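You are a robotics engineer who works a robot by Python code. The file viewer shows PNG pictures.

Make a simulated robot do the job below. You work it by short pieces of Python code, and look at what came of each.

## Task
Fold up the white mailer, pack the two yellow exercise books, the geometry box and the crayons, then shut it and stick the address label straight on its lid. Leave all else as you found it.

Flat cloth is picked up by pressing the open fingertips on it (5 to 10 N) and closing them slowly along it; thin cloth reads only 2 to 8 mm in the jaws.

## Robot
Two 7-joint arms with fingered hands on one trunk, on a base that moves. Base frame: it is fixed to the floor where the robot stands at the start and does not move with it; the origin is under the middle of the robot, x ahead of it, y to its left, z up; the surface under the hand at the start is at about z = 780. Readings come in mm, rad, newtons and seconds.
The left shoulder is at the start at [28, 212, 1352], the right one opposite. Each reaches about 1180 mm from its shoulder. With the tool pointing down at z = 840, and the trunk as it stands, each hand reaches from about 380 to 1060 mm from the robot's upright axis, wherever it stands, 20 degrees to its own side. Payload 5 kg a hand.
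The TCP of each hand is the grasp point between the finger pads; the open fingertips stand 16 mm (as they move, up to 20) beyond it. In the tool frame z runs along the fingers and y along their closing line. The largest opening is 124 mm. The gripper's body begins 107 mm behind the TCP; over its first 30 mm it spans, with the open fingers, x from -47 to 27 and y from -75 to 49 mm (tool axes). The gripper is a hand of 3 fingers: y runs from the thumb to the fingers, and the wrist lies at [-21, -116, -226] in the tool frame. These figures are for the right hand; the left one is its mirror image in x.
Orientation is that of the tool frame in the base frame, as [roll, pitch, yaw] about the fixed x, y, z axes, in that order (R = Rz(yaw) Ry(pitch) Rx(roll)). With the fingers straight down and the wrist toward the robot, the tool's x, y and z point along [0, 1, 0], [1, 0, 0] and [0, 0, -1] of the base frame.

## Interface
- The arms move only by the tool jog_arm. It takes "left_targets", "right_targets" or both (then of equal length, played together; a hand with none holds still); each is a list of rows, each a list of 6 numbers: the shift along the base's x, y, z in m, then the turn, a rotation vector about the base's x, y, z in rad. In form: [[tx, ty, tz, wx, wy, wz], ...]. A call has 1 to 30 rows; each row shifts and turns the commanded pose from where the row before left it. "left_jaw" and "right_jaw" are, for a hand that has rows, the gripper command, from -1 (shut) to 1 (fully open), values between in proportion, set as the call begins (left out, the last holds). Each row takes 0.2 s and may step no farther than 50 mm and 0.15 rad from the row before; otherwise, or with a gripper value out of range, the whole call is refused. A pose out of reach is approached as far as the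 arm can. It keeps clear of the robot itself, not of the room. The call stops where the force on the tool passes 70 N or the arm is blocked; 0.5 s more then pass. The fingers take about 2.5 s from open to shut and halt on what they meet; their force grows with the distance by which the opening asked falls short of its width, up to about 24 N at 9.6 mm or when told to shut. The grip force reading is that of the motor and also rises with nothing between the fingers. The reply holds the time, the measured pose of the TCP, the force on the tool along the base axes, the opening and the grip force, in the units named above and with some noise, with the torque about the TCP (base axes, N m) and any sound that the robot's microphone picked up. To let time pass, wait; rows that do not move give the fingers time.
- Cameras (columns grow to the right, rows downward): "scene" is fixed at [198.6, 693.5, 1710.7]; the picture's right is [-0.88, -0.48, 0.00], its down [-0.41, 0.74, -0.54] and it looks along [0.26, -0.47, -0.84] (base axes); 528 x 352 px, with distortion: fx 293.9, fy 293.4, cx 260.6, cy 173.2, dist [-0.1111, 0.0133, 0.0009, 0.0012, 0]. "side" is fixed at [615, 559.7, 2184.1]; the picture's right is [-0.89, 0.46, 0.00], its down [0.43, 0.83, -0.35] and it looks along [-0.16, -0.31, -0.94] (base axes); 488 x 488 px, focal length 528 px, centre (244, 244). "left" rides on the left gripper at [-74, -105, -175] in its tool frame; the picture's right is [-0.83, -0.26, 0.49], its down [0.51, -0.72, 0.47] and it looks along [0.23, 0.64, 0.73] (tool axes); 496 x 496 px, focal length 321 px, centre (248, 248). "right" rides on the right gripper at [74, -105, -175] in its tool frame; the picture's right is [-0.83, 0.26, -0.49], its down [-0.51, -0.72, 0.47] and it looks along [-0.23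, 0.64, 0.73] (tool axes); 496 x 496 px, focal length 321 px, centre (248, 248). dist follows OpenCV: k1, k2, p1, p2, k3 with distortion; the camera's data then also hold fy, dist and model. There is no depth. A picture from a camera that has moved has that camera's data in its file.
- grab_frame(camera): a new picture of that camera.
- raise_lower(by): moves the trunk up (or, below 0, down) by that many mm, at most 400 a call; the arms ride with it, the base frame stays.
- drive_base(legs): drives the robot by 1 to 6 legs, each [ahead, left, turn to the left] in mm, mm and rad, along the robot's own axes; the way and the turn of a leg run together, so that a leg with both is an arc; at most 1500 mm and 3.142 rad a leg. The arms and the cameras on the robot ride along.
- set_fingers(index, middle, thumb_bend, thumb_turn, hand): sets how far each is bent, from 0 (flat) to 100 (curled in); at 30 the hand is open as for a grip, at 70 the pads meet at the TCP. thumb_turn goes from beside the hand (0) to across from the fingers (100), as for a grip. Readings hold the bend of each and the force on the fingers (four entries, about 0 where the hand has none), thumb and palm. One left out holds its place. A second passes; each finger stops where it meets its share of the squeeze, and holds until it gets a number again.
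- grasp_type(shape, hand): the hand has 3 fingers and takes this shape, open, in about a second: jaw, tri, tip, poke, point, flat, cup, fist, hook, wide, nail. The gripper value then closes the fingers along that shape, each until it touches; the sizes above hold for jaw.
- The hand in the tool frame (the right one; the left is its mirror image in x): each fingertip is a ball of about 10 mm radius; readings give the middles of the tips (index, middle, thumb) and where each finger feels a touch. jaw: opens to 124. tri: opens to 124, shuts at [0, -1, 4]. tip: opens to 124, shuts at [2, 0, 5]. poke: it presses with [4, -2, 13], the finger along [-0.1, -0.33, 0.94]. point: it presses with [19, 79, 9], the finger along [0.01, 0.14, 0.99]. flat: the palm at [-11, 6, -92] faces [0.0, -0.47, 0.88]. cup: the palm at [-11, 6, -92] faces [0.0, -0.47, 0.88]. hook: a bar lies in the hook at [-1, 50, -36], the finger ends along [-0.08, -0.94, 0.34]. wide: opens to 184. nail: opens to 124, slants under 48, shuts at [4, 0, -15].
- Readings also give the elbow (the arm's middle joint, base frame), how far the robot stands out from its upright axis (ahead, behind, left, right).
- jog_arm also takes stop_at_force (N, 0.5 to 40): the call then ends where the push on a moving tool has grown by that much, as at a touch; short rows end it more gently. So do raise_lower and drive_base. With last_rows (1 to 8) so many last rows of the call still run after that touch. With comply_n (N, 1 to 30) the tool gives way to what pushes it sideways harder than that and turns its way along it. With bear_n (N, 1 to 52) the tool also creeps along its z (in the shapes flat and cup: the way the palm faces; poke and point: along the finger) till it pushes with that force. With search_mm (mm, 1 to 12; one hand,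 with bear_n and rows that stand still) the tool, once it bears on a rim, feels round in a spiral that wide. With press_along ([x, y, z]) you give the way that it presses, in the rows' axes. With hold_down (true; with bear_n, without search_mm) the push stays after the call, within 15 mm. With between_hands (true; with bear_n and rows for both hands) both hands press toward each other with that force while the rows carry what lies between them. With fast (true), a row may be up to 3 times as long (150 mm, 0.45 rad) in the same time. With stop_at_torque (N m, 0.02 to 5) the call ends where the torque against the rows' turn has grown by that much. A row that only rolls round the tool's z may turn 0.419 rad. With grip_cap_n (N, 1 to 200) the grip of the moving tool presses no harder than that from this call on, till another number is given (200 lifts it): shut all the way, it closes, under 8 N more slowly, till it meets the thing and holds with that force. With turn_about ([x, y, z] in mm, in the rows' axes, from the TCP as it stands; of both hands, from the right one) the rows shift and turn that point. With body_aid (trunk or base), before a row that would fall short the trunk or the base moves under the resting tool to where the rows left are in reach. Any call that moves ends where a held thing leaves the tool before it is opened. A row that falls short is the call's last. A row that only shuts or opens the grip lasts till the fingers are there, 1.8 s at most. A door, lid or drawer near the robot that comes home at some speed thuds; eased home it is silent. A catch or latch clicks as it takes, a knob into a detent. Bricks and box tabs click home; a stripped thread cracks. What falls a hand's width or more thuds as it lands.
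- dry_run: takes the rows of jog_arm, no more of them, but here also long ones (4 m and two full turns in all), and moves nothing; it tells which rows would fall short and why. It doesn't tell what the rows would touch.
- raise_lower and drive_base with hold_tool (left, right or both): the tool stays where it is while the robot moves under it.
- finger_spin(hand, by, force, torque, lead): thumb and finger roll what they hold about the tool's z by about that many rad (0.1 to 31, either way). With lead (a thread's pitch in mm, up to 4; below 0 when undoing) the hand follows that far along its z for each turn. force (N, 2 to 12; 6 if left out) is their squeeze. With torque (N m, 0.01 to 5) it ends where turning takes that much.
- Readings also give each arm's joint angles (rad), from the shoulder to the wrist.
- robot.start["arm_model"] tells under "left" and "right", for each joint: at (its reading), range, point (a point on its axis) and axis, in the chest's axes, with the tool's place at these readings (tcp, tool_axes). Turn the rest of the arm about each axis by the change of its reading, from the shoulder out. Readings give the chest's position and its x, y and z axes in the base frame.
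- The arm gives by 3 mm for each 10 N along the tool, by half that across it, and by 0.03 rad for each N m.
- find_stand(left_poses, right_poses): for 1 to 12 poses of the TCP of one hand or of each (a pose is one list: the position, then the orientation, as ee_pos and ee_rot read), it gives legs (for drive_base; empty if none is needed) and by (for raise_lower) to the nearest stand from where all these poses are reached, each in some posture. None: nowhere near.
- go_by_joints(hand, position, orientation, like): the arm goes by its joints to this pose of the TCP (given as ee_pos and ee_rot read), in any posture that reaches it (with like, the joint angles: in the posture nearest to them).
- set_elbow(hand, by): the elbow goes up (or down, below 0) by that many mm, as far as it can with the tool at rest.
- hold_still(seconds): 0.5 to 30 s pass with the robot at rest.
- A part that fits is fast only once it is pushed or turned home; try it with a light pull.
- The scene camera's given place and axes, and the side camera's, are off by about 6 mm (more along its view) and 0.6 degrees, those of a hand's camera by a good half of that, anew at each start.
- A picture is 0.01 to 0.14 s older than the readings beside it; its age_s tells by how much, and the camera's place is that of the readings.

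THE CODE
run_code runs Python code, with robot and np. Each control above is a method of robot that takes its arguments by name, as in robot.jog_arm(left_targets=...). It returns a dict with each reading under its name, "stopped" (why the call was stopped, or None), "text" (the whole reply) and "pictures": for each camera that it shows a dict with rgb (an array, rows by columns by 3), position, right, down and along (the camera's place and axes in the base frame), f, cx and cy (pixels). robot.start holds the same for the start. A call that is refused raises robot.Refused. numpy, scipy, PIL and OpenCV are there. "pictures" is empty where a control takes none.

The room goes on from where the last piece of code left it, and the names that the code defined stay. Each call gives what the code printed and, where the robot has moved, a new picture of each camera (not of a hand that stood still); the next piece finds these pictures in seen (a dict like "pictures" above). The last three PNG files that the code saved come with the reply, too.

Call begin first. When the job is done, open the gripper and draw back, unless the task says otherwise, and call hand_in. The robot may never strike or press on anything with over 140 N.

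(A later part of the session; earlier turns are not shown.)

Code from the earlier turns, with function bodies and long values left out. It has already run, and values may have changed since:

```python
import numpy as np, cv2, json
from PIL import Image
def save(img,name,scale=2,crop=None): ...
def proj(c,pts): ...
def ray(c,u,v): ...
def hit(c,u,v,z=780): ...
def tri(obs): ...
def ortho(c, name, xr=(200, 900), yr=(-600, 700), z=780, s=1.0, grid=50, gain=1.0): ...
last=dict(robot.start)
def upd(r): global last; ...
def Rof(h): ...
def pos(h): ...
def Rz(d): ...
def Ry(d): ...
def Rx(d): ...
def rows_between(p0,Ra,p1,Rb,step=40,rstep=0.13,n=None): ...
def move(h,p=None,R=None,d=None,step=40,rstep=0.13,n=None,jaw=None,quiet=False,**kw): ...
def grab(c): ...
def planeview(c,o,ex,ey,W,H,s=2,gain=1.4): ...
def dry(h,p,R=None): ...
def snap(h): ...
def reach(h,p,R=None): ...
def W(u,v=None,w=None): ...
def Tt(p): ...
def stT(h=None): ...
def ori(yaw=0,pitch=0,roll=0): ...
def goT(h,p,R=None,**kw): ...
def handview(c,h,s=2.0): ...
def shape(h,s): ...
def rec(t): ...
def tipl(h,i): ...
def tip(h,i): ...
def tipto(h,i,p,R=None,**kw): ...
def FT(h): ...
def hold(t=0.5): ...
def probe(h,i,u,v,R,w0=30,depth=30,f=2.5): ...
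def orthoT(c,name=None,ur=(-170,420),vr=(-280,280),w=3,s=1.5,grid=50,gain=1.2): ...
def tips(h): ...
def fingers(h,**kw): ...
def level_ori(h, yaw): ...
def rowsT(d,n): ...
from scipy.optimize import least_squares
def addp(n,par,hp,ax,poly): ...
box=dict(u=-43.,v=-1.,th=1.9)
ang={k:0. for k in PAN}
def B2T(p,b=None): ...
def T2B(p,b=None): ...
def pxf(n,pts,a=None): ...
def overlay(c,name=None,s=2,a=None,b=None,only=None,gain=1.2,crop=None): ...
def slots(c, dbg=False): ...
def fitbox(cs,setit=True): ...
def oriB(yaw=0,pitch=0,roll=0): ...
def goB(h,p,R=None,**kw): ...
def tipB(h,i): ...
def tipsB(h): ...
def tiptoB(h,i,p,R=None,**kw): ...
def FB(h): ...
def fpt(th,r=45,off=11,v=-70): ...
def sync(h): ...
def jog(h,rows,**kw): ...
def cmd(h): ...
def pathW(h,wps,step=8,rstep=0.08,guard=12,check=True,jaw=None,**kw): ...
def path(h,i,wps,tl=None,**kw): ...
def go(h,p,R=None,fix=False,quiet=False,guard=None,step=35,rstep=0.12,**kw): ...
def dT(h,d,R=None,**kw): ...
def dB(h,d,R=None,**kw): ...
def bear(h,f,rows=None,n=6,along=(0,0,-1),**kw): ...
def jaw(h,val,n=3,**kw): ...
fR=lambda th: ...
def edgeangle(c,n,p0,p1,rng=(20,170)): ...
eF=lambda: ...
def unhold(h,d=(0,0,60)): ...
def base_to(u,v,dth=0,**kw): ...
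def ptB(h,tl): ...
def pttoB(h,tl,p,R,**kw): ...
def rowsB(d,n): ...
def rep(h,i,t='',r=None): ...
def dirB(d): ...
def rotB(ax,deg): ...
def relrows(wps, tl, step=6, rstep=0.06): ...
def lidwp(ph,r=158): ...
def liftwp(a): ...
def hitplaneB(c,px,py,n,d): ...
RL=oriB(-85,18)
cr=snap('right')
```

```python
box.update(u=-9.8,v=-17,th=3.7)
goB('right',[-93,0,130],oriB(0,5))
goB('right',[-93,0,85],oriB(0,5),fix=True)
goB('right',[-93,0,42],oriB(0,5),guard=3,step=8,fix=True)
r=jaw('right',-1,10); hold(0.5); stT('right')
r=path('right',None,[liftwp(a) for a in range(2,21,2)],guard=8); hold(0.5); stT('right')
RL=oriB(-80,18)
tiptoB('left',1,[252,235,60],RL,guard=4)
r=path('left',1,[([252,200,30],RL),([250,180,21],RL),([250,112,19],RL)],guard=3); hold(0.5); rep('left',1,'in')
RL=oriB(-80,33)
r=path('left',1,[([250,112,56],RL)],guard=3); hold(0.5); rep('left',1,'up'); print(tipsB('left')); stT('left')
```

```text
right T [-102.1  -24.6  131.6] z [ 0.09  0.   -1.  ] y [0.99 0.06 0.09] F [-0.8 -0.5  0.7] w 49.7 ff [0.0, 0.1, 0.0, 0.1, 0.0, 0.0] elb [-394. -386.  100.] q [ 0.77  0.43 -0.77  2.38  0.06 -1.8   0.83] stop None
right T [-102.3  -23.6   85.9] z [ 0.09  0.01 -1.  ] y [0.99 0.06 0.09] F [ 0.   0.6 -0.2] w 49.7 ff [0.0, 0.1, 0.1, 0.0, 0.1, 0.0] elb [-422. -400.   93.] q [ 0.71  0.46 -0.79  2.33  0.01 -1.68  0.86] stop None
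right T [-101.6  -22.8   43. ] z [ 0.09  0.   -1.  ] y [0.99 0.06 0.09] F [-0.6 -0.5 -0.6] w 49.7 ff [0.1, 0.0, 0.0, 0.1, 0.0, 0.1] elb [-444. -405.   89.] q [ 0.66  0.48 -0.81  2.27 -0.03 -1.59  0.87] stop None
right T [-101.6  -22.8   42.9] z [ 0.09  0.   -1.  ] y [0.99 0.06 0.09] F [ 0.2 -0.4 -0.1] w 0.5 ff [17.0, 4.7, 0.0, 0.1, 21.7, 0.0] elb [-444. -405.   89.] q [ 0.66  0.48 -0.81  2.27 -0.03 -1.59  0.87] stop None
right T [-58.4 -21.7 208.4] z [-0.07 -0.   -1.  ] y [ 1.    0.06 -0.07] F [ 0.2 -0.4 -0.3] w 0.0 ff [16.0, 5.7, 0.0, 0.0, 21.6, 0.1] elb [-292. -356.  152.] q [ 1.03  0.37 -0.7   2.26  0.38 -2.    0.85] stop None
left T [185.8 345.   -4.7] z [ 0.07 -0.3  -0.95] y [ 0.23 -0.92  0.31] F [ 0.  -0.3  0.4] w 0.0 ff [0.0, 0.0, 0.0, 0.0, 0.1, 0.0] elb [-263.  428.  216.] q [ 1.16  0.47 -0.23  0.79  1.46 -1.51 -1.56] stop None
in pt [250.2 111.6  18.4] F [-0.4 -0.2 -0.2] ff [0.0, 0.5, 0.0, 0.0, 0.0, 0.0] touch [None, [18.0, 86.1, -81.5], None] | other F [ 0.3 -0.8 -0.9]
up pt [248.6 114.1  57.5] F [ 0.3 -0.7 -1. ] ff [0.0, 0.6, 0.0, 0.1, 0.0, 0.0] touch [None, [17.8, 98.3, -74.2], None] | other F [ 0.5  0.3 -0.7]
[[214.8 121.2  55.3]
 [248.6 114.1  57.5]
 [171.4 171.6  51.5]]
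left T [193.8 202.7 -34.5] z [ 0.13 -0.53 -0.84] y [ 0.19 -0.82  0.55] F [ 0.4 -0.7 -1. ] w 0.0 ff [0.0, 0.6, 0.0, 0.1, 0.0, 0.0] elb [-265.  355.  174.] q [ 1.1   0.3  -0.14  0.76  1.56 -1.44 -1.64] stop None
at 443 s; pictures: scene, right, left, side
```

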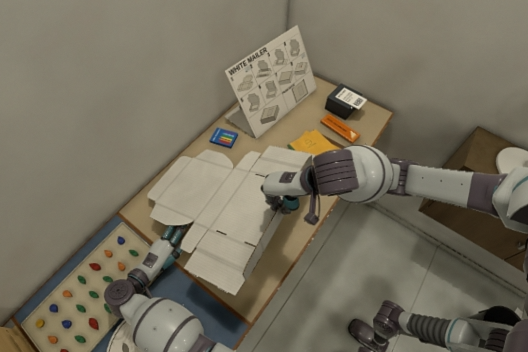

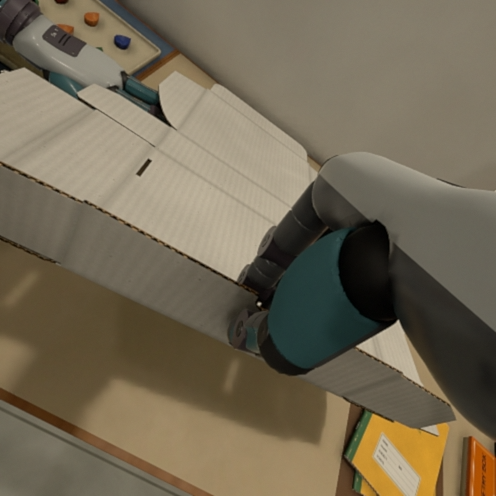

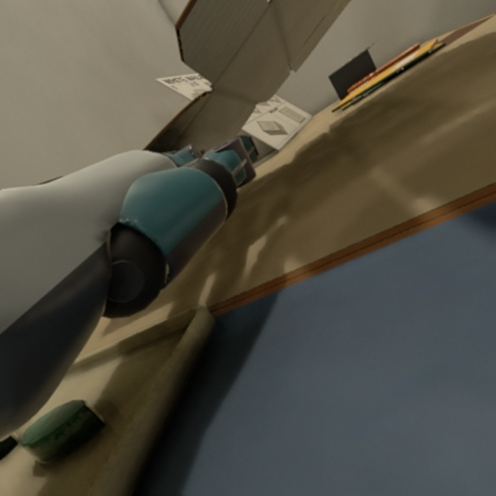

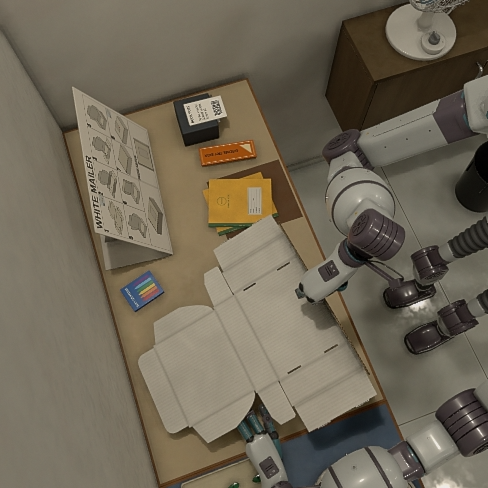

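```python
r=path('right',None,[liftwp(a) for a in (18,16,14,12,10,8,6,4,2,1,0.4)],guard=5); hold(0.5); stT('right'); rep('left',1)
r=jaw('right',-0.2,8); rep('left',1)
sync('right'); dB('right',[0,0,110],guard=None)
rep('left',1)
cr=snap('right'); overlay(cr,'a.png')
```

```text
right T [-100.8  -23.4   47. ] z [ 0.08  0.   -1.  ] y [0.99 0.06 0.08] F [0.5 1.4 1.4] w 0.0 ff [16.1, 4.9, 0.0, 0.0, 21.1, 0.1] elb [-419. -424.  108.] q [ 0.73  0.52 -0.88  2.28  0.01 -1.6   0.95] stop None
 pt [248.3 113.9  57.3] F [ 0.5 -0.3 -0.2] ff [0.7, 0.0, 0.2, 0.0, 0.0, 0.0] touch [[-19.0, 89.1, -76.9], None, None] | other F [0.6 1.3 1.4]
 pt [248.6 114.   57.3] F [-0.1  0.3 -1. ] ff [0.6, 0.1, 0.0, 0.0, 0.0, 0.0] touch [[-17.8, 89.4, -75.5], None, None] | other F [0.1 0.1 0.9]
right T [-102.4  -23.3  155.2] z [ 0.08  0.   -1.  ] y [0.99 0.06 0.08] F [-1.7  0.4  0.5] w 49.7 ff [0.0, 0.1, 0.0, 0.0, 0.0, 0.0] elb [-362. -398.  119.] q [ 0.86  0.46 -0.8   2.4   0.14 -1.85  0.89] stop None
 pt [248.7 112.3  58. ] F [-0.5 -0.   0.4] ff [0.5, 0.0, 0.0, 0.0, 0.0, 0.1] touch [[-17.9, 80.8, -73.7], None, None] | other F [-1.6  0.5  0.5]
at 456 s; pictures: scene, right, side, a.png
```

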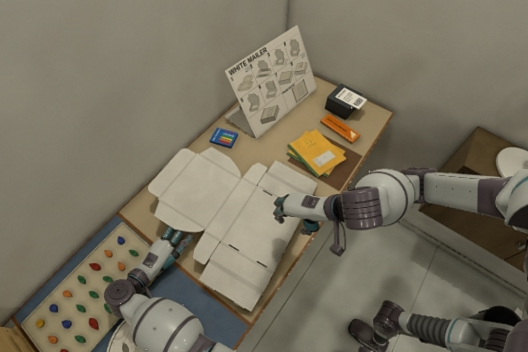

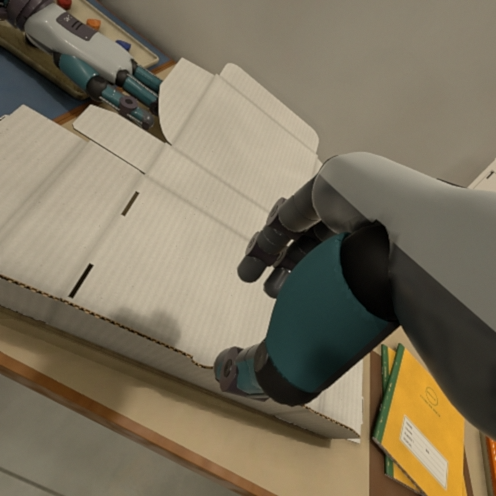

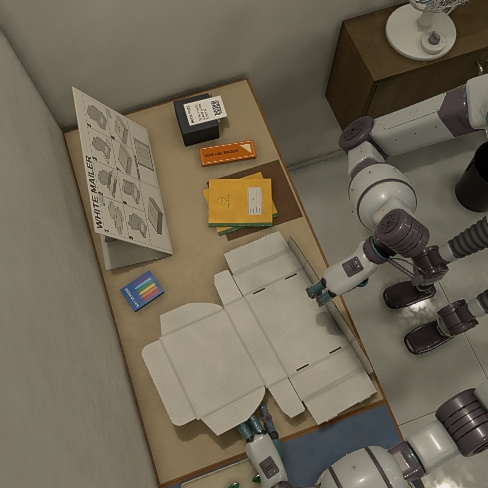

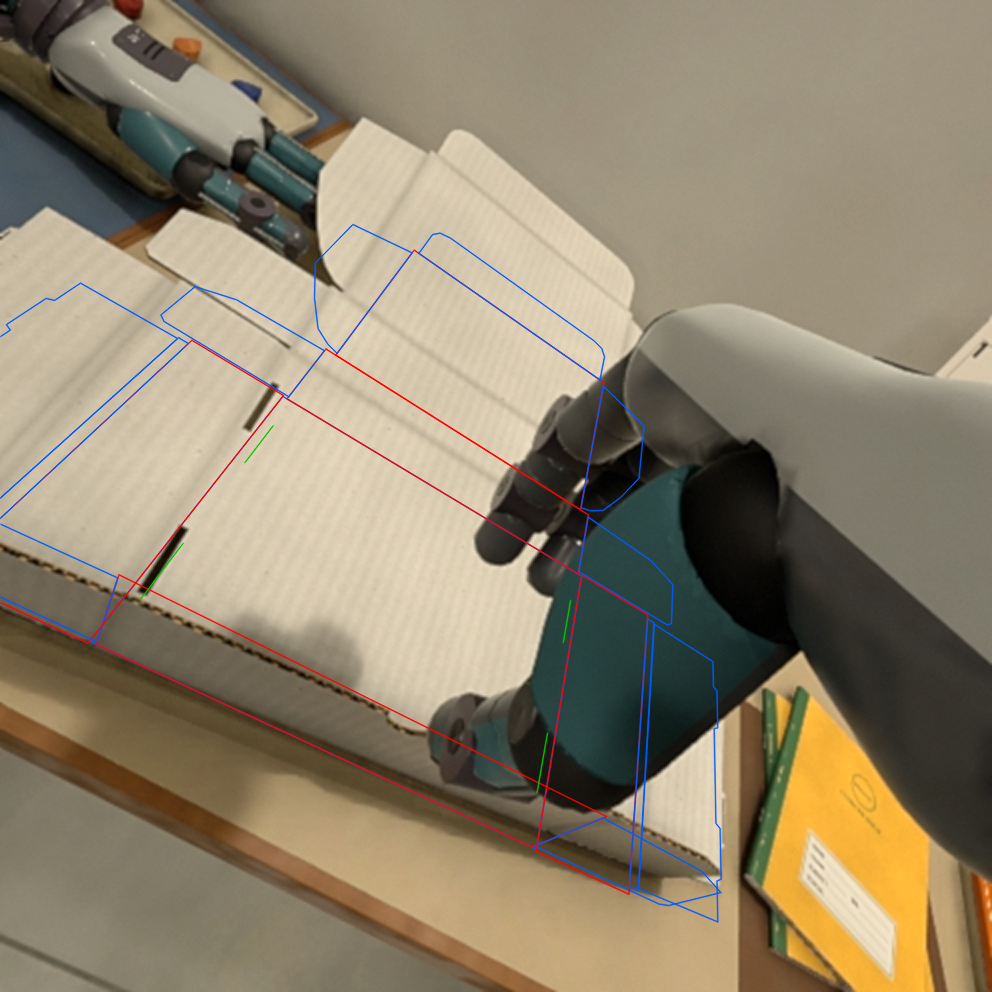

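```python
shape('right','wide'); hold(1.2); jaw('right',0.8,5)
sync('right'); goB('right',[-12,-5,110],oriB(60,0))
goB('right',[-12,-5,10],oriB(60,-1),guard=12,step=8); rep('left',1)
r=bear('right',30,n=14,hold_down=True); stT('right'); print(r['right_touch'],tipsB('right')); rep('left',1)
cr=snap('right'); fitbox([cr],False); ang['B']=20; overlay(cr,'a.png')
```

```text
right T [-20.8 -24.3 110.9] z [ 0.  0. -1.] y [0.44 0.9  0.  ] F [-0.   0.2 -0.6] w 166.9 ff [0.0, 0.1, 0.1, 0.0, 0.0, 0.1] elb [-317. -467.  200.] q [ 1.06  0.63 -0.8   2.    1.04 -1.28 -0.14] stop None
right T [-21.  -22.5  11.7] z [-0. -0. -1.] y [ 0.45  0.9  -0.  ] F [-0.1 -0.1  3.9] w 166.4 ff [0.0, 4.0, 0.1, 0.0, 0.0, 0.1] elb [-344. -461.  173.] q [ 0.96  0.61 -0.85  1.89  0.96 -1.15 -0.22] stop None
 pt [248.2 113.4  57.7] F [ 0.2  0.  -2.4] ff [2.1, 0.1, 0.1, 0.1, 0.3, 0.0] touch [[-21.3, 88.2, -71.5], None, None] | other F [-0.1 -0.1  3.9]
right T [-19.6 -22.3  -0.5] z [ 0.01  0.   -1.  ] y [0.44 0.9  0.01] F [-1.6 -3.2 28.7] w 169.1 ff [4.0, 12.8, 0.0, 0.0, 12.3, 0.1] elb [-348. -464.  170.] q [ 0.94  0.61 -0.85  1.87  0.95 -1.12 -0.24] stop None
[[11.0, 95.3, -2.5], [-11.5, 96.6, -1.9], [-0.2, -95.2, -3.0]] [[ 28.5  77.9   9.9]
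 [ 50.1  68.7  12. ]
 [-57.5 -86.7  10.2]]
 pt [247.  113.6  59.5] F [-0.1  2.5 -1.9] ff [1.2, 0.1, 0.0, 0.1, 1.3, 0.0] touch [[-22.8, 85.5, -71.3], None, [-49.0, 77.8, -55.7]] | other F [-1.8 -3.1 28.7]
too few [((-50, 115.5), array([-78.1831653,  91.3275784]))]
at 472 s; pictures: scene, right, side, a.png
```

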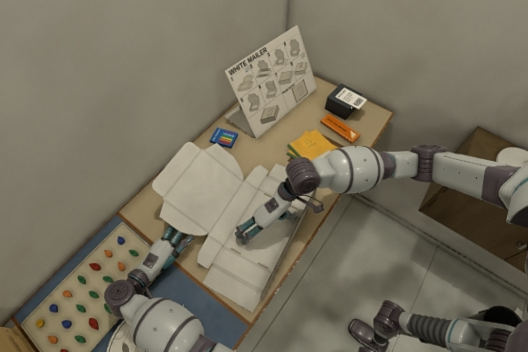

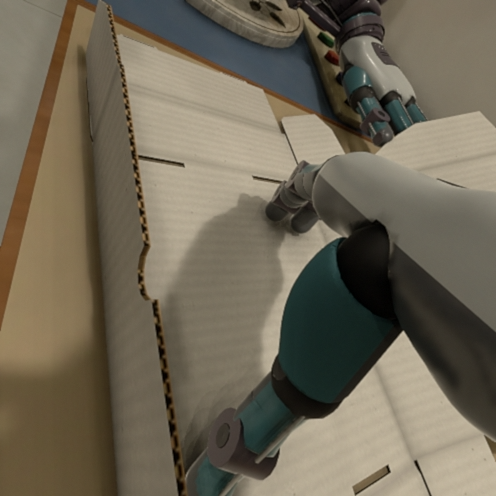

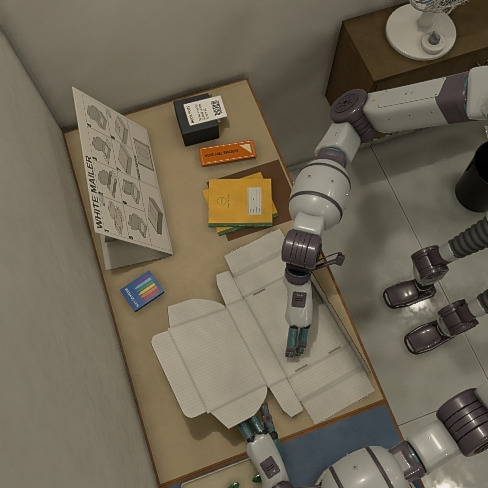

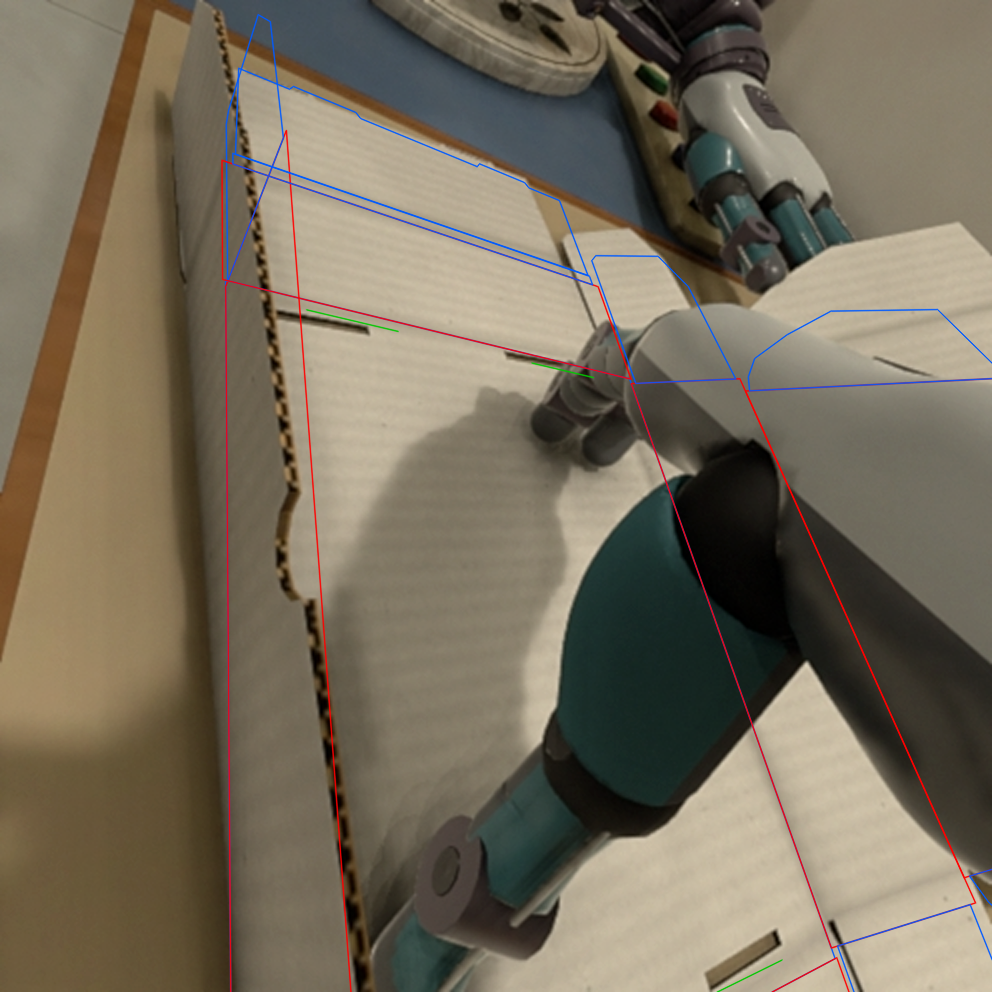

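```python
def fitpts(obs,w=2.5,setit=True):
    # obs: (cam,px,py,(box u,v))
    P_=[(Tt(hit(c,x,y,780+w))[:2],q) for c,x,y,q in obs]
    f=lambda x:np.concatenate([B2T([*q,0],dict(u=x[0],v=x[1],th=x[2]))[:2]-p for p,q in P_])
    s=least_squares(f,[box['u'],box['v'],box['th']]); print('fit',s.x.round(2),'res',s.fun.round(1))
    if setit: box.update(u=s.x[0],v=s.x[1],th=s.x[2])
fitpts([(cr,369/2,330/2,(-32,115.5)),(cr,506/2,354/2,(32,115.5)),(cr,710/2,982/2,(32,-115.5)),(cr,778/2,937/2,(68,-115.5))])
print(tipsB('left'),tipsB('right'))
RL=oriB(-88,30)
def lp(ph,r=150,v=128): t=np.radians(ph); return [95+r*np.cos(t),v,r*np.sin(t)]
sync('left')
for ph in (25,35,45,55,70,85,97):
    r=path('left',0,[(lp(ph-5),RL),(lp(ph),RL)] if ph>25 else [(lp(ph),RL)],guard=7); rep('left',0,ph)
    if r['stopped']: break
cr=snap('right'); save(cr,'a.png',1.5)
```

```text
fit [-14.21 -17.27   7.58] res [-0.3  0.3  0.1  0.1 -0.7 -0.   1.  -0.4]
[[226.5 106.3  56.9]
 [258.5  96.4  59.5]
 [185.7 159.9  53.8]] [[ 38.1  75.5   9.9]
 [ 59.   64.8  12. ]
 [-58.9 -82.9  10.2]]
25 pt [232.3 129.5  64.1] F [ 1.  -0.3 -0.2] ff [1.5, 0.0, 0.0, 0.0, 0.1, 0.1] touch [[-22.4, 98.0, -67.3], None, None] | other F [-2.4 -2.2 28.8]
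35 pt [218.6 125.1  85.5] F [ 0.9  1.3 -1.7] ff [2.4, 0.1, 0.1, 0.0, 0.1, 0.0] touch [[-23.0, 109.9, -49.9], None, None] | other F [-2.5 -2.9 29.7]
45 pt [202.8 128.9 104.2] F [ 1.3  0.7 -1.2] ff [2.0, 0.1, 0.0, 0.0, 0.0, 0.1] touch [[-24.5, 108.6, -51.6], None, None] | other F [-2.8 -3.  29.4]
55 pt [184.8 127.4 123.9] F [0.7 0.3 0.9] ff [1.8, 0.0, 0.1, 0.0, 0.1, 0.0] touch [[-24.7, 101.2, -49.5], None, None] | other F [-2.9 -4.3 28.8]
70 pt [147.5 126.8 142.3] F [1.8 0.6 0.4] ff [1.7, 0.1, 0.1, 0.0, 0.0, 0.0] touch [[-26.0, 108.0, -47.6], None, None] | other F [-1.  -2.6 28. ]
85 pt [110.6 129.8 146.3] F [ 2.6 -0.6 -0.7] ff [1.5, 0.0, 0.0, 0.0, 0.1, 0.0] touch [[-24.5, 117.3, -29.1], None, None] | other F [-1.9 -2.7 29.4]
97 pt [ 76.1 126.  152.4] F [ 1.8 -0.9  0.2] ff [1.3, 0.0, 0.1, 0.0, 0.0, 0.1] touch [[-23.1, 118.1, -28.6], None, None] | other F [-1.8 -2.9 28.6]
at 484 s; pictures: scene, left, side, a.png
```

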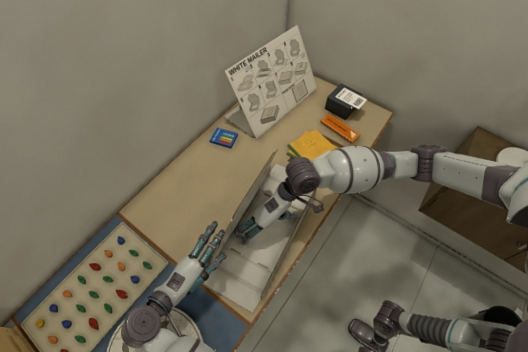

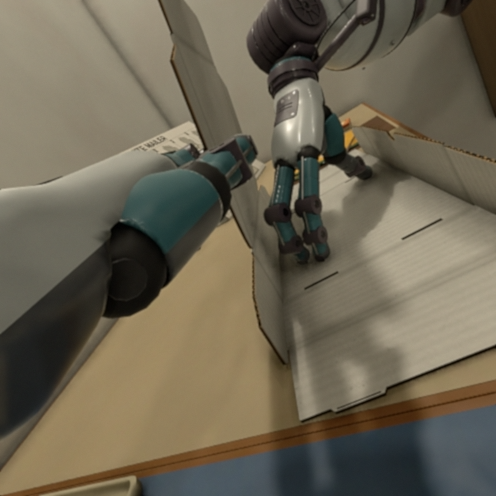

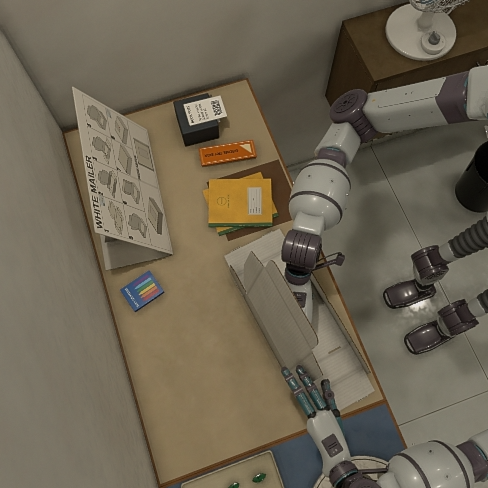

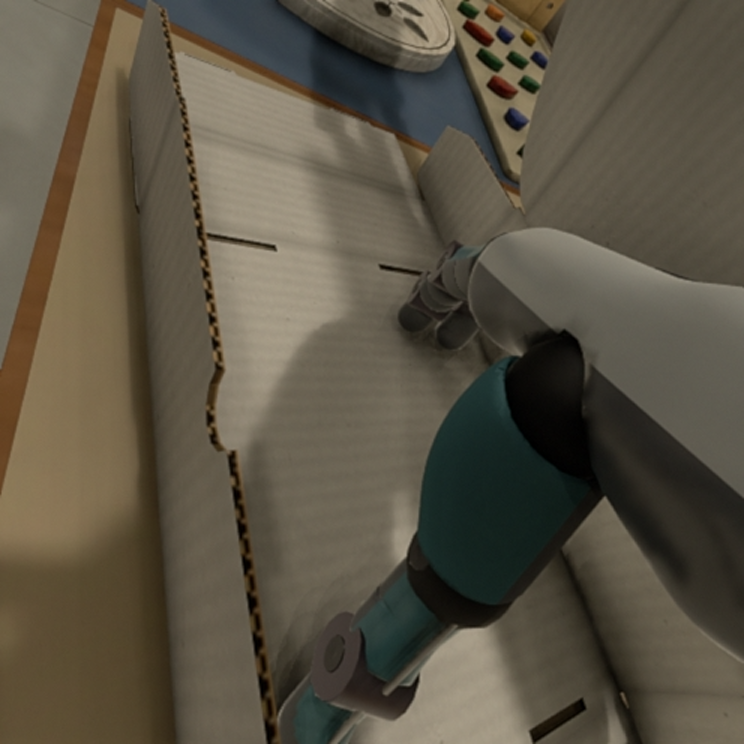

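```python
for ph in (85,72,62):
    r=path('left',0,[(lp(ph+5),RL),(lp(ph),RL)],guard=7); rep('left',0,ph)
unhold('right',(0,0,80))
rep('left',0)
tiptoB('right',1,[12,-170,90],oriB(85,-8),guard=6)
tiptoB('right',1,[12,-168,20],oriB(85,-8),guard=6,fix=True)
r=bear('right',18,n=12,hold_down=True); stT('right'); print(r['right_touch'],tipsB('right')); rep('left',0)
```

```text
85 pt [110.  131.4 146.9] F [-0.1 -1.  -1. ] ff [0.8, 0.0, 0.1, 0.0, 0.0, 0.1] touch [[-25.9, 105.9, -47.2], None, None] | other F [-1.1 -3.4 28.5]
72 pt [146.1 127.1 140.6] F [0.4 0.2 0.2] ff [0.7, 0.1, 0.0, 0.1, 0.0, 0.1] touch [[-26.5, 99.1, -52.1], None, None] | other F [-0.6 -3.  28. ]
62 pt [167.5 127.  131.9] F [0.2 1.4 0.2] ff [0.4, 0.0, 0.0, 0.1, 0.1, 0.0] touch [[-24.7, 93.3, -61.2], None, None] | other F [-0.7 -2.6 28.6]
STOP stopped in row 4 (right hand): the held thing left the tool; the commanded pose is now the measured one
 pt [169.  127.7 132.7] F [0.1 0.1 0.1] ff [0.2, 0.0, 0.0, 0.0, 0.1, 0.0] touch None | other F [-0.1 -0.2  0. ]
right T [  10.7 -274.5   97. ] z [ 0.   -0.14 -0.99] y [-0.04  0.99 -0.14] F [ 0.1 -0.1 -0.4] w 166.2 ff [0.0, 0.0, 0.0, 0.0, 0.0, 0.1] elb [-353. -566.  283.] q [ 1.1   0.89 -0.72  1.71  1.52 -1.48 -1.03] stop None
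right T [   9.6 -273.5   24. ] z [ 0.   -0.14 -0.99] y [-0.04  0.99 -0.14] F [-0.8  0.4  0.7] w 166.2 ff [0.0, 0.0, 0.1, 0.1, 0.1, 0.1] elb [-358. -557.  257.] q [ 1.05  0.87 -0.76  1.65  1.48 -1.39 -1.1 ] stop None
right T [   9.3 -272.    12.8] z [ 0.01 -0.09 -1.  ] y [-0.05  0.99 -0.09] F [-2.  -6.5 17.8] w 166.1 ff [0.0, 17.4, 0.0, 0.0, 0.1, 0.1] elb [-367. -556.  249.] q [ 1.02  0.86 -0.74  1.62  1.52 -1.36 -1.16] stop None
[None, [-11.6, 96.0, 1.4], None] [[  -9.9 -162.3   14.1]
 [  12.  -165.3   13.2]
 [ -18.6 -348.1   32.8]]
 pt [168.3 126.3 133.4] F [ 0.5  0.4 -0.1] ff [0.5, 0.0, 0.0, 0.0, 0.1, 0.0] touch [[-25.1, 89.3, -66.6], None, None] | other F [-2.8 -6.2 17.8]
at 512 s; pictures: scene, right, left, side
```

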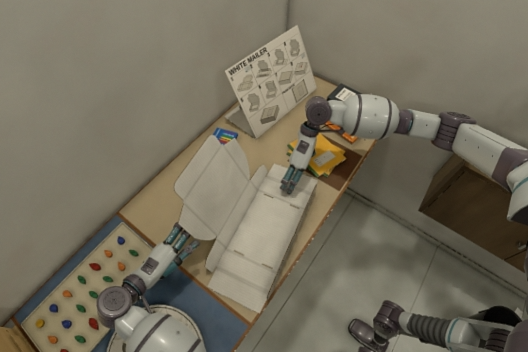

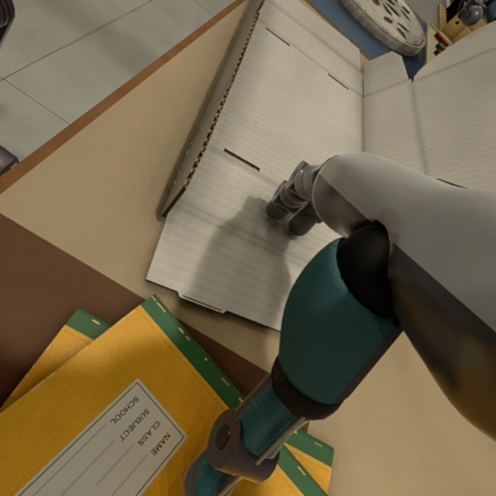

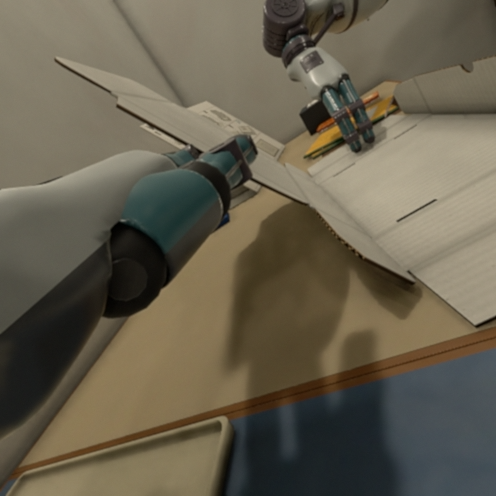

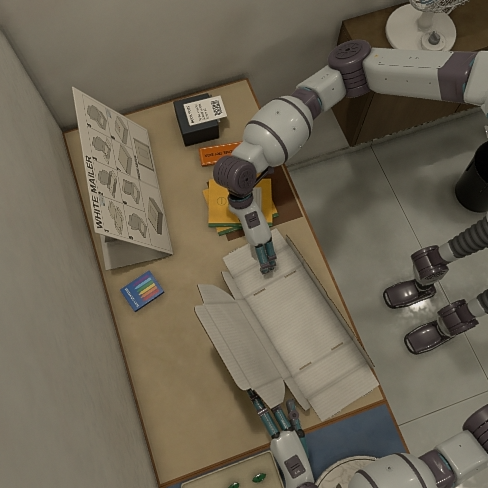

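```python
cr=snap('right'); fitbox([cr],False)
for ph in (75,90,105,118,128):
    r=path('left',0,[(lp(ph-6),RL),(lp(ph),RL)],guard=7); rep('left',0,ph)
    if r['stopped']: break
cl=snap('left'); cr=snap('right'); fitbox([cr],False)
ang['B']=122; ang['lid']=14
Image.fromarray(np.hstack([overlay(cl,s=1.5),overlay(cr,s=1.5)])).save('a.png')
```

```text
fit [-21.13 -25.83  10.61] n 3 res [ 0.2  0.4  0.1  1.5 -0.3 -1.9]
75 pt [136.5 128.7 144.7] F [-0.4 -0.3 -0.1] ff [0.7, 0.0, 0.1, 0.1, 0.0, 0.0] touch [[-26.4, 107.2, -46.2], None, None] | other F [-2.2 -3.1 16.1]
90 pt [ 97.1 127.6 148.5] F [1.6 0.1 0.9] ff [1.1, 0.0, 0.0, 0.0, 0.0, 0.0] touch [[-26.0, 105.3, -44.3], None, None] | other F [-1.9 -3.1 18.9]
105 pt [ 59.  128.4 146.4] F [ 1.  -1.5  0.4] ff [1.0, 0.0, 0.1, 0.1, 0.0, 0.0] touch [[-24.2, 118.2, -28.6], None, None] | other F [-1.4 -3.9 17.1]
118 pt [ 26.3 128.  131.8] F [ 0.7 -0.8  1.6] ff [1.2, 0.0, 0.0, 0.0, 0.0, 0.0] touch [[-23.7, 116.6, -26.5], None, None] | other F [-1.7 -3.6 17.8]
128 pt [  6.4 129.4 117. ] F [0.9 0.1 0.2] ff [1.4, 0.0, 0.0, 0.1, 0.0, 0.0] touch [[-22.6, 117.2, -25.7], None, None] | other F [-1.2 -3.4 17.5]
fit [-20.34 -19.33  11.17] n 2 res [ 0. -0. -0.  0.]
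at 521 s; pictures: scene, left, side, a.png
```

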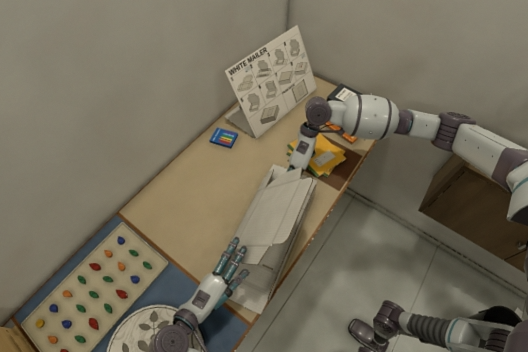

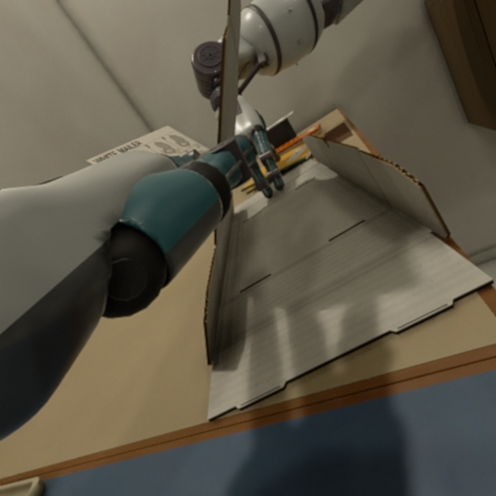

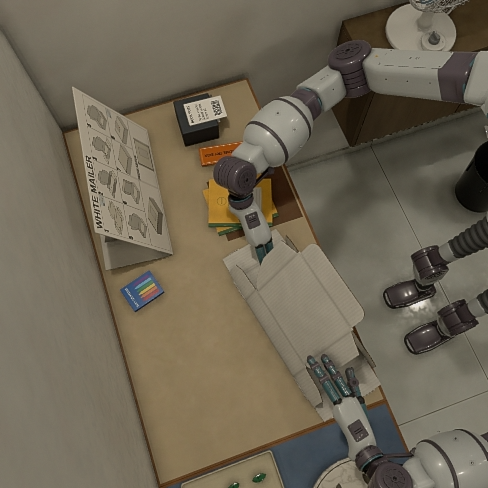

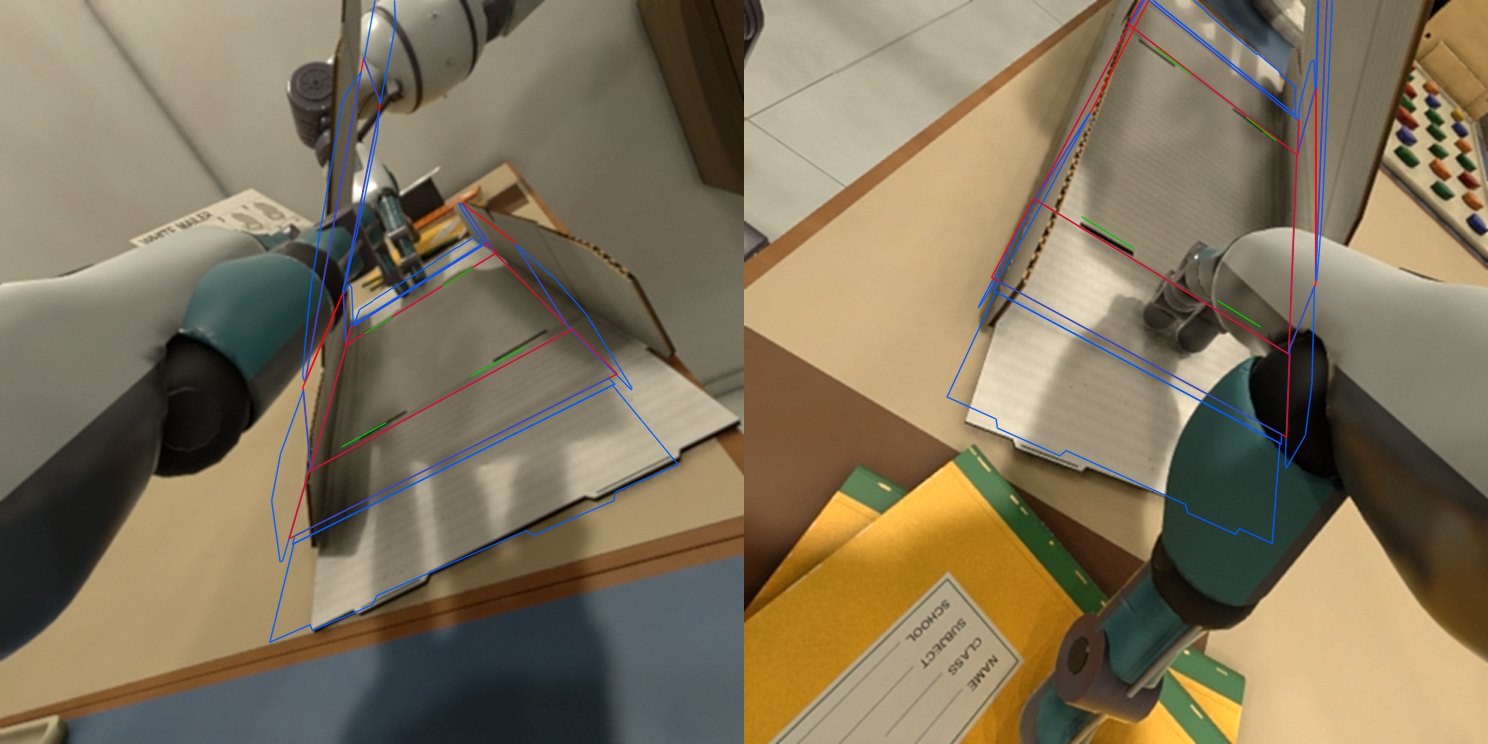

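```python
def fitm(obs,free=('u','v','th'),setit=True):
    # obs: (cam,px,py,panel,(flat u,v)[,w])
    def unpack(x):
        b=dict(box);a=dict(ang)
        for k,val in zip(free,x): (b if k in b else a)[k]=val
        return b,a
    def f(x):
        b,a=unpack(x); out=[]
        for o in obs:
            c,px,py,n,q=o[:5]
            out+=list(proj(c,W(B2T(pxf(n,[q[0],q[1],o[5] if len(o)>5 else 1.5],a),b)))-np.array([px,py]))
        return np.array(out)
    s=least_squares(f,[box[k] if k in box else ang[k] for k in free]); print('fit',dict(zip(free,s.x.round(1).tolist())),'res',s.fun.round(1))
    if setit:
        b,a=unpack(s.x); box.update(b); ang.update(a)
def zoom(c,crop,s=4,name='a.png',gain=1.5):
    a=np.asarray(c['rgb'])[crop[1]:crop[3],crop[0]:crop[2]].astype(np.float32)
    a=np.clip(cv2.resize(a,None,fx=s,fy=s,interpolation=cv2.INTER_CUBIC)*gain,0,255).astype(np.uint8)
    for x in range((crop[0]+19)//20*20,crop[2],20):
        q=int((x-crop[0]+0.5)*s); cv2.line(a,(q,0),(q,8),(255,0,0),1); cv2.putText(a,str(x),(q-10,20),0,0.38,(255,0,0),1)
        for y in range((crop[1]+19)//20*20,crop[3],20): cv2.circle(a,(q,int((y-crop[1]+0.5)*s)),1,(255,0,0),-1)
    for y in range((crop[1]+19)//20*20,crop[3],20):
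        q=int((y-crop[1]+0.5)*s); cv2.putText(a,str(y),(2,q+4),0,0.38,(255,0,0),1)
    if name: Image.fromarray(a).save(name)
    return a
zoom(cl,(170,130,496,440),3)
```

```text
at 521 s; pictures: a.png
```

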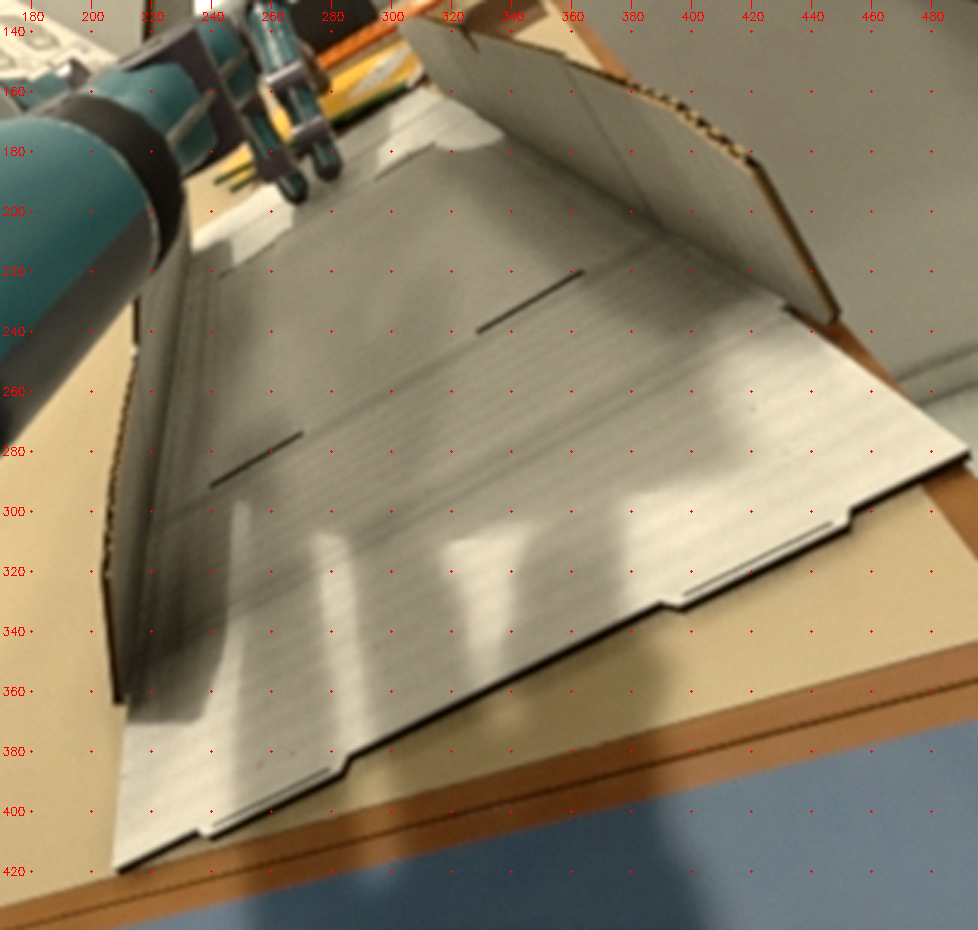

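```python
obs=[(cl,329,240,'base',(-32,115.5)),(cl,364,220,'base',(-68,115.5)),(cl,270,274,'base',(32,115.5)),(cl,240,291.5,'base',(68,115.5)),
(cl,208.5,420,'iL',(89,252)),(cl,492,281,'iL',(-89,252)),(cl,295,189,'base',(-32,-115.5)),(cl,314,178,'base',(-68,-115.5)),
(cl,209,363,'eBL',(101,209)),(cl,205,319,'eBL',(140,209)),(cl,214,248,'B',(157.5,119)),(cl,422,184,'eFL',(-140,209)),(cl,448,235,'eFL',(-101,209))]
fitm(obs,('u','v','th','B','F'))
print(tipsB('left'))
```

```text
fit {'u': -22.8, 'v': -21.1, 'th': 11.1, 'B': 121.7, 'F': 92.4} res [ 0.3  0.9 -0.   0.7  1.6  0.4  1.3  0.5  0.6 -2.2 -1.6 -2.4  0.7  0.8  1.4 -0.7 -0.5  2.3 -0.7  2.6  0.9  1.7  0.3  0.6  0.5  0. ]
[[ 23.5 130.9 117. ]
 [ 54.1 117.  118.7]
 [-10.  188.3 117.2]]
at 521 s; pictures: none, as the robot has not moved
```

```python
RL=oriB(-88,30)
r=path('left',0,[(lp(124.5,140),RL),(lp(128,140),RL)],guard=7); hold(0.5); rep('left',0)
cl=snap('left'); ang['B']=129; a1=overlay(cl,s=1.5)
for ph in (115,100,88,78,68):
    r=path('left',0,[(lp(ph+5,140),RL),(lp(ph,140),RL)],guard=7); rep('left',0,ph)
hold(0.5); cl=snap('left'); ang['B']=90; ang['lid']=0; a2=overlay(cl,s=1.5)
Image.fromarray(np.hstack([a1,a2])).save('a.png')
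```

```text
pt [ 11.4 129.7 112.7] F [ 1.1 -0.6  0.4] ff [1.5, 0.1, 0.0, 0.1, 0.1, 0.0] touch [[-22.0, 115.7, -24.6], None, None] | other F [-1.8 -2.3 18.7]
115 pt [ 39.3 130.1 127.9] F [ 0.3 -0.4  0.8] ff [0.6, 0.0, 0.0, 0.0, 0.0, 0.1] touch [[-23.1, 115.8, -26.3], None, None] | other F [-1.5 -2.5 18. ]
100 pt [ 72.5 129.  137.9] F [-0.4  0.2  0.3] ff [0.4, 0.0, 0.0, 0.0, 0.0, 0.0] touch [[-24.8, 117.0, -27.6], None, None] | other F [-1.3 -2.2 18.1]
88 pt [101.9 127.5 139.4] F [-0.5  0.  -0.7] ff [0.0, 0.1, 0.0, 0.1, 0.1, 0.0] touch None | other F [-2.  -3.3 17.4]
78 pt [126.2 127.4 137.5] F [ 0.9  0.2 -0.7] ff [0.0, 0.0, 0.1, 0.0, 0.0, 0.0] touch None | other F [-1.9 -2.3 18.5]
68 pt [149.6 128.  130.2] F [ 0.1 -0.1  0.1] ff [0.1, 0.0, 0.0, 0.0, 0.0, 0.0] touch None | other F [-2.3 -3.3 17.8]
at 532 s; pictures: scene, left, side, a.png
```

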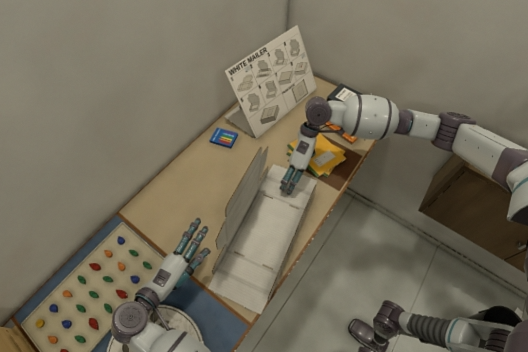

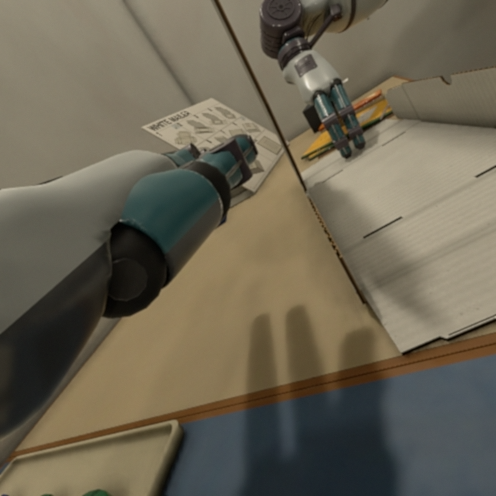

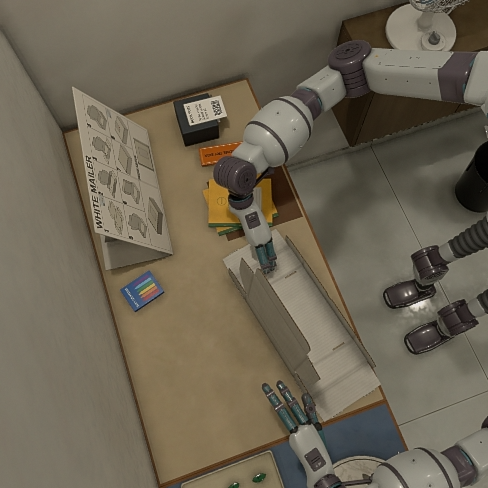

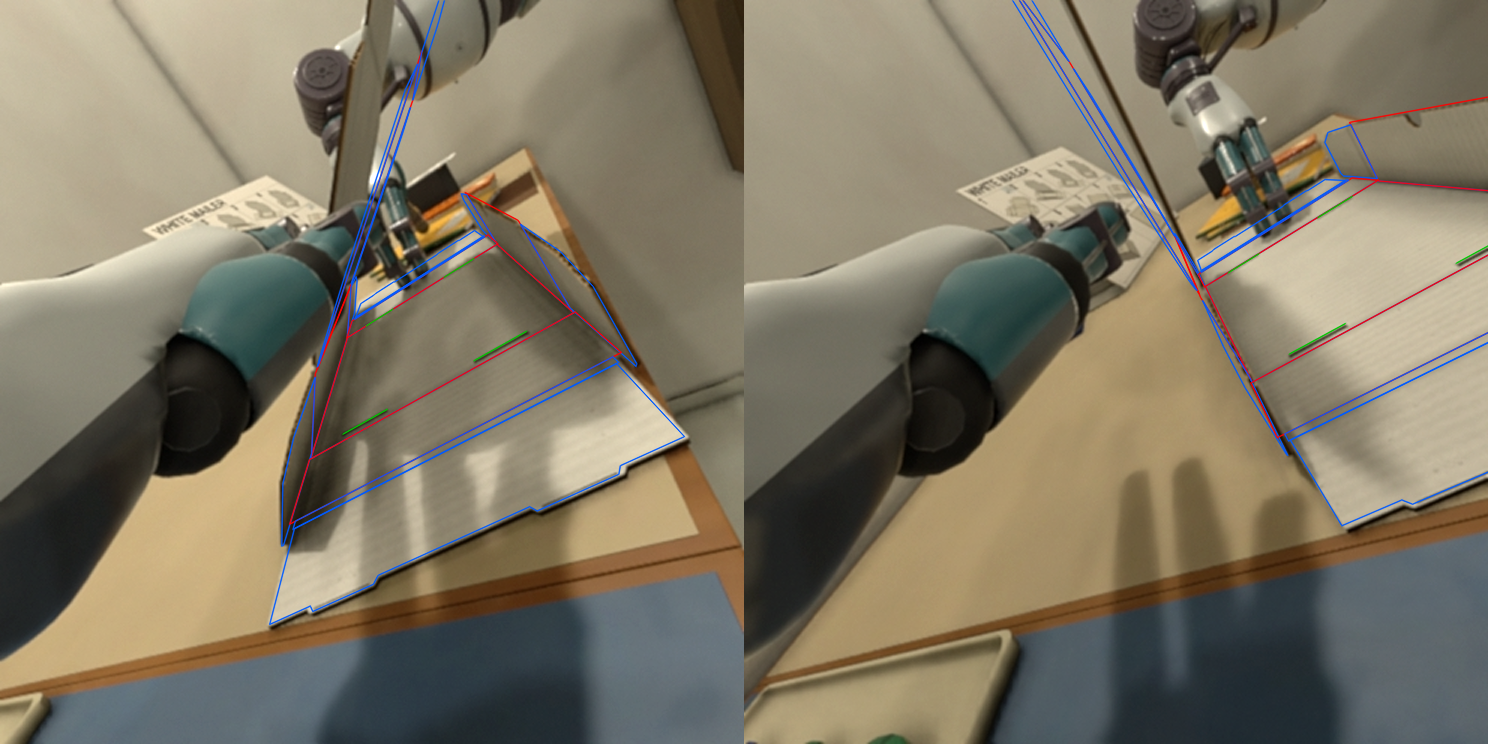

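```python
sync('left'); dB('left',[0,110,40],quiet=True)
unhold('right',(0,-20,100))
goT('right',[-90,-230,170],ori(35,0))
goT('left',[-90,230,170],ori(-30,5))
shape('right','point'); shape('left','point'); hold(2.5)
print(last['right_fingertips'],last['left_fingertips'])
cl=snap('left');cr=snap('right'); ang['B']=93;ang['lid']=3
fitbox([cl],False);fitbox([cr],False);fitbox([cl,cr])
Image.fromarray(np.hstack([overlay(cl,s=1.5),overlay(cr,s=1.5)])).save('a.png')
```

```text
right T [ -89.7 -233.   170.2] z [ 0.01 -0.   -1.  ] y [0.82 0.58 0.  ] F [-0.7 -0.9 -0.4] w 166.0 ff [0.0, 0.1, 0.0, 0.0, 0.1, 0.0] elb [-469. -639.  328.] q [ 0.8   1.16 -0.53  2.32  1.03 -1.14  0.32] stop None
left T [-90.7 230.6 168.5] z [ 0.08 -0.05 -1.  ] y [ 0.86 -0.5   0.09] F [-0.1  0.6  0.1] w 0.1 ff [0.1, 0.0, 0.0, 0.0, 0.0, 0.1] elb [-510.  495.  124.] q [ 0.51  0.63 -0.04  2.35  0.82 -1.51  0.06] stop None
[[18.5, 77.9, -0.2], [-13.5, -8.7, -68.6], [22.7, 36.8, -33.0]] [[-18.9, 77.9, -0.5], [13.9, -9.1, -70.3], [-22.9, 37.1, -33.0]]
fit [-27.73 -27.17  13.22] n 3 res [ 0.1 -0.1 -0.   0.2 -0.1 -0. ]
fit [-27.9  -24.85  13.22] n 2 res [ 0.1 -0.4 -0.1  0.4]
fit [-27.75 -26.27  13.3 ] n 5 res [-0.1  0.7 -0.2  1.1  0.1  1.   0.1 -1.8  0.2 -0.9]
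at 547 s; pictures: scene, right, left, side, a.png
```

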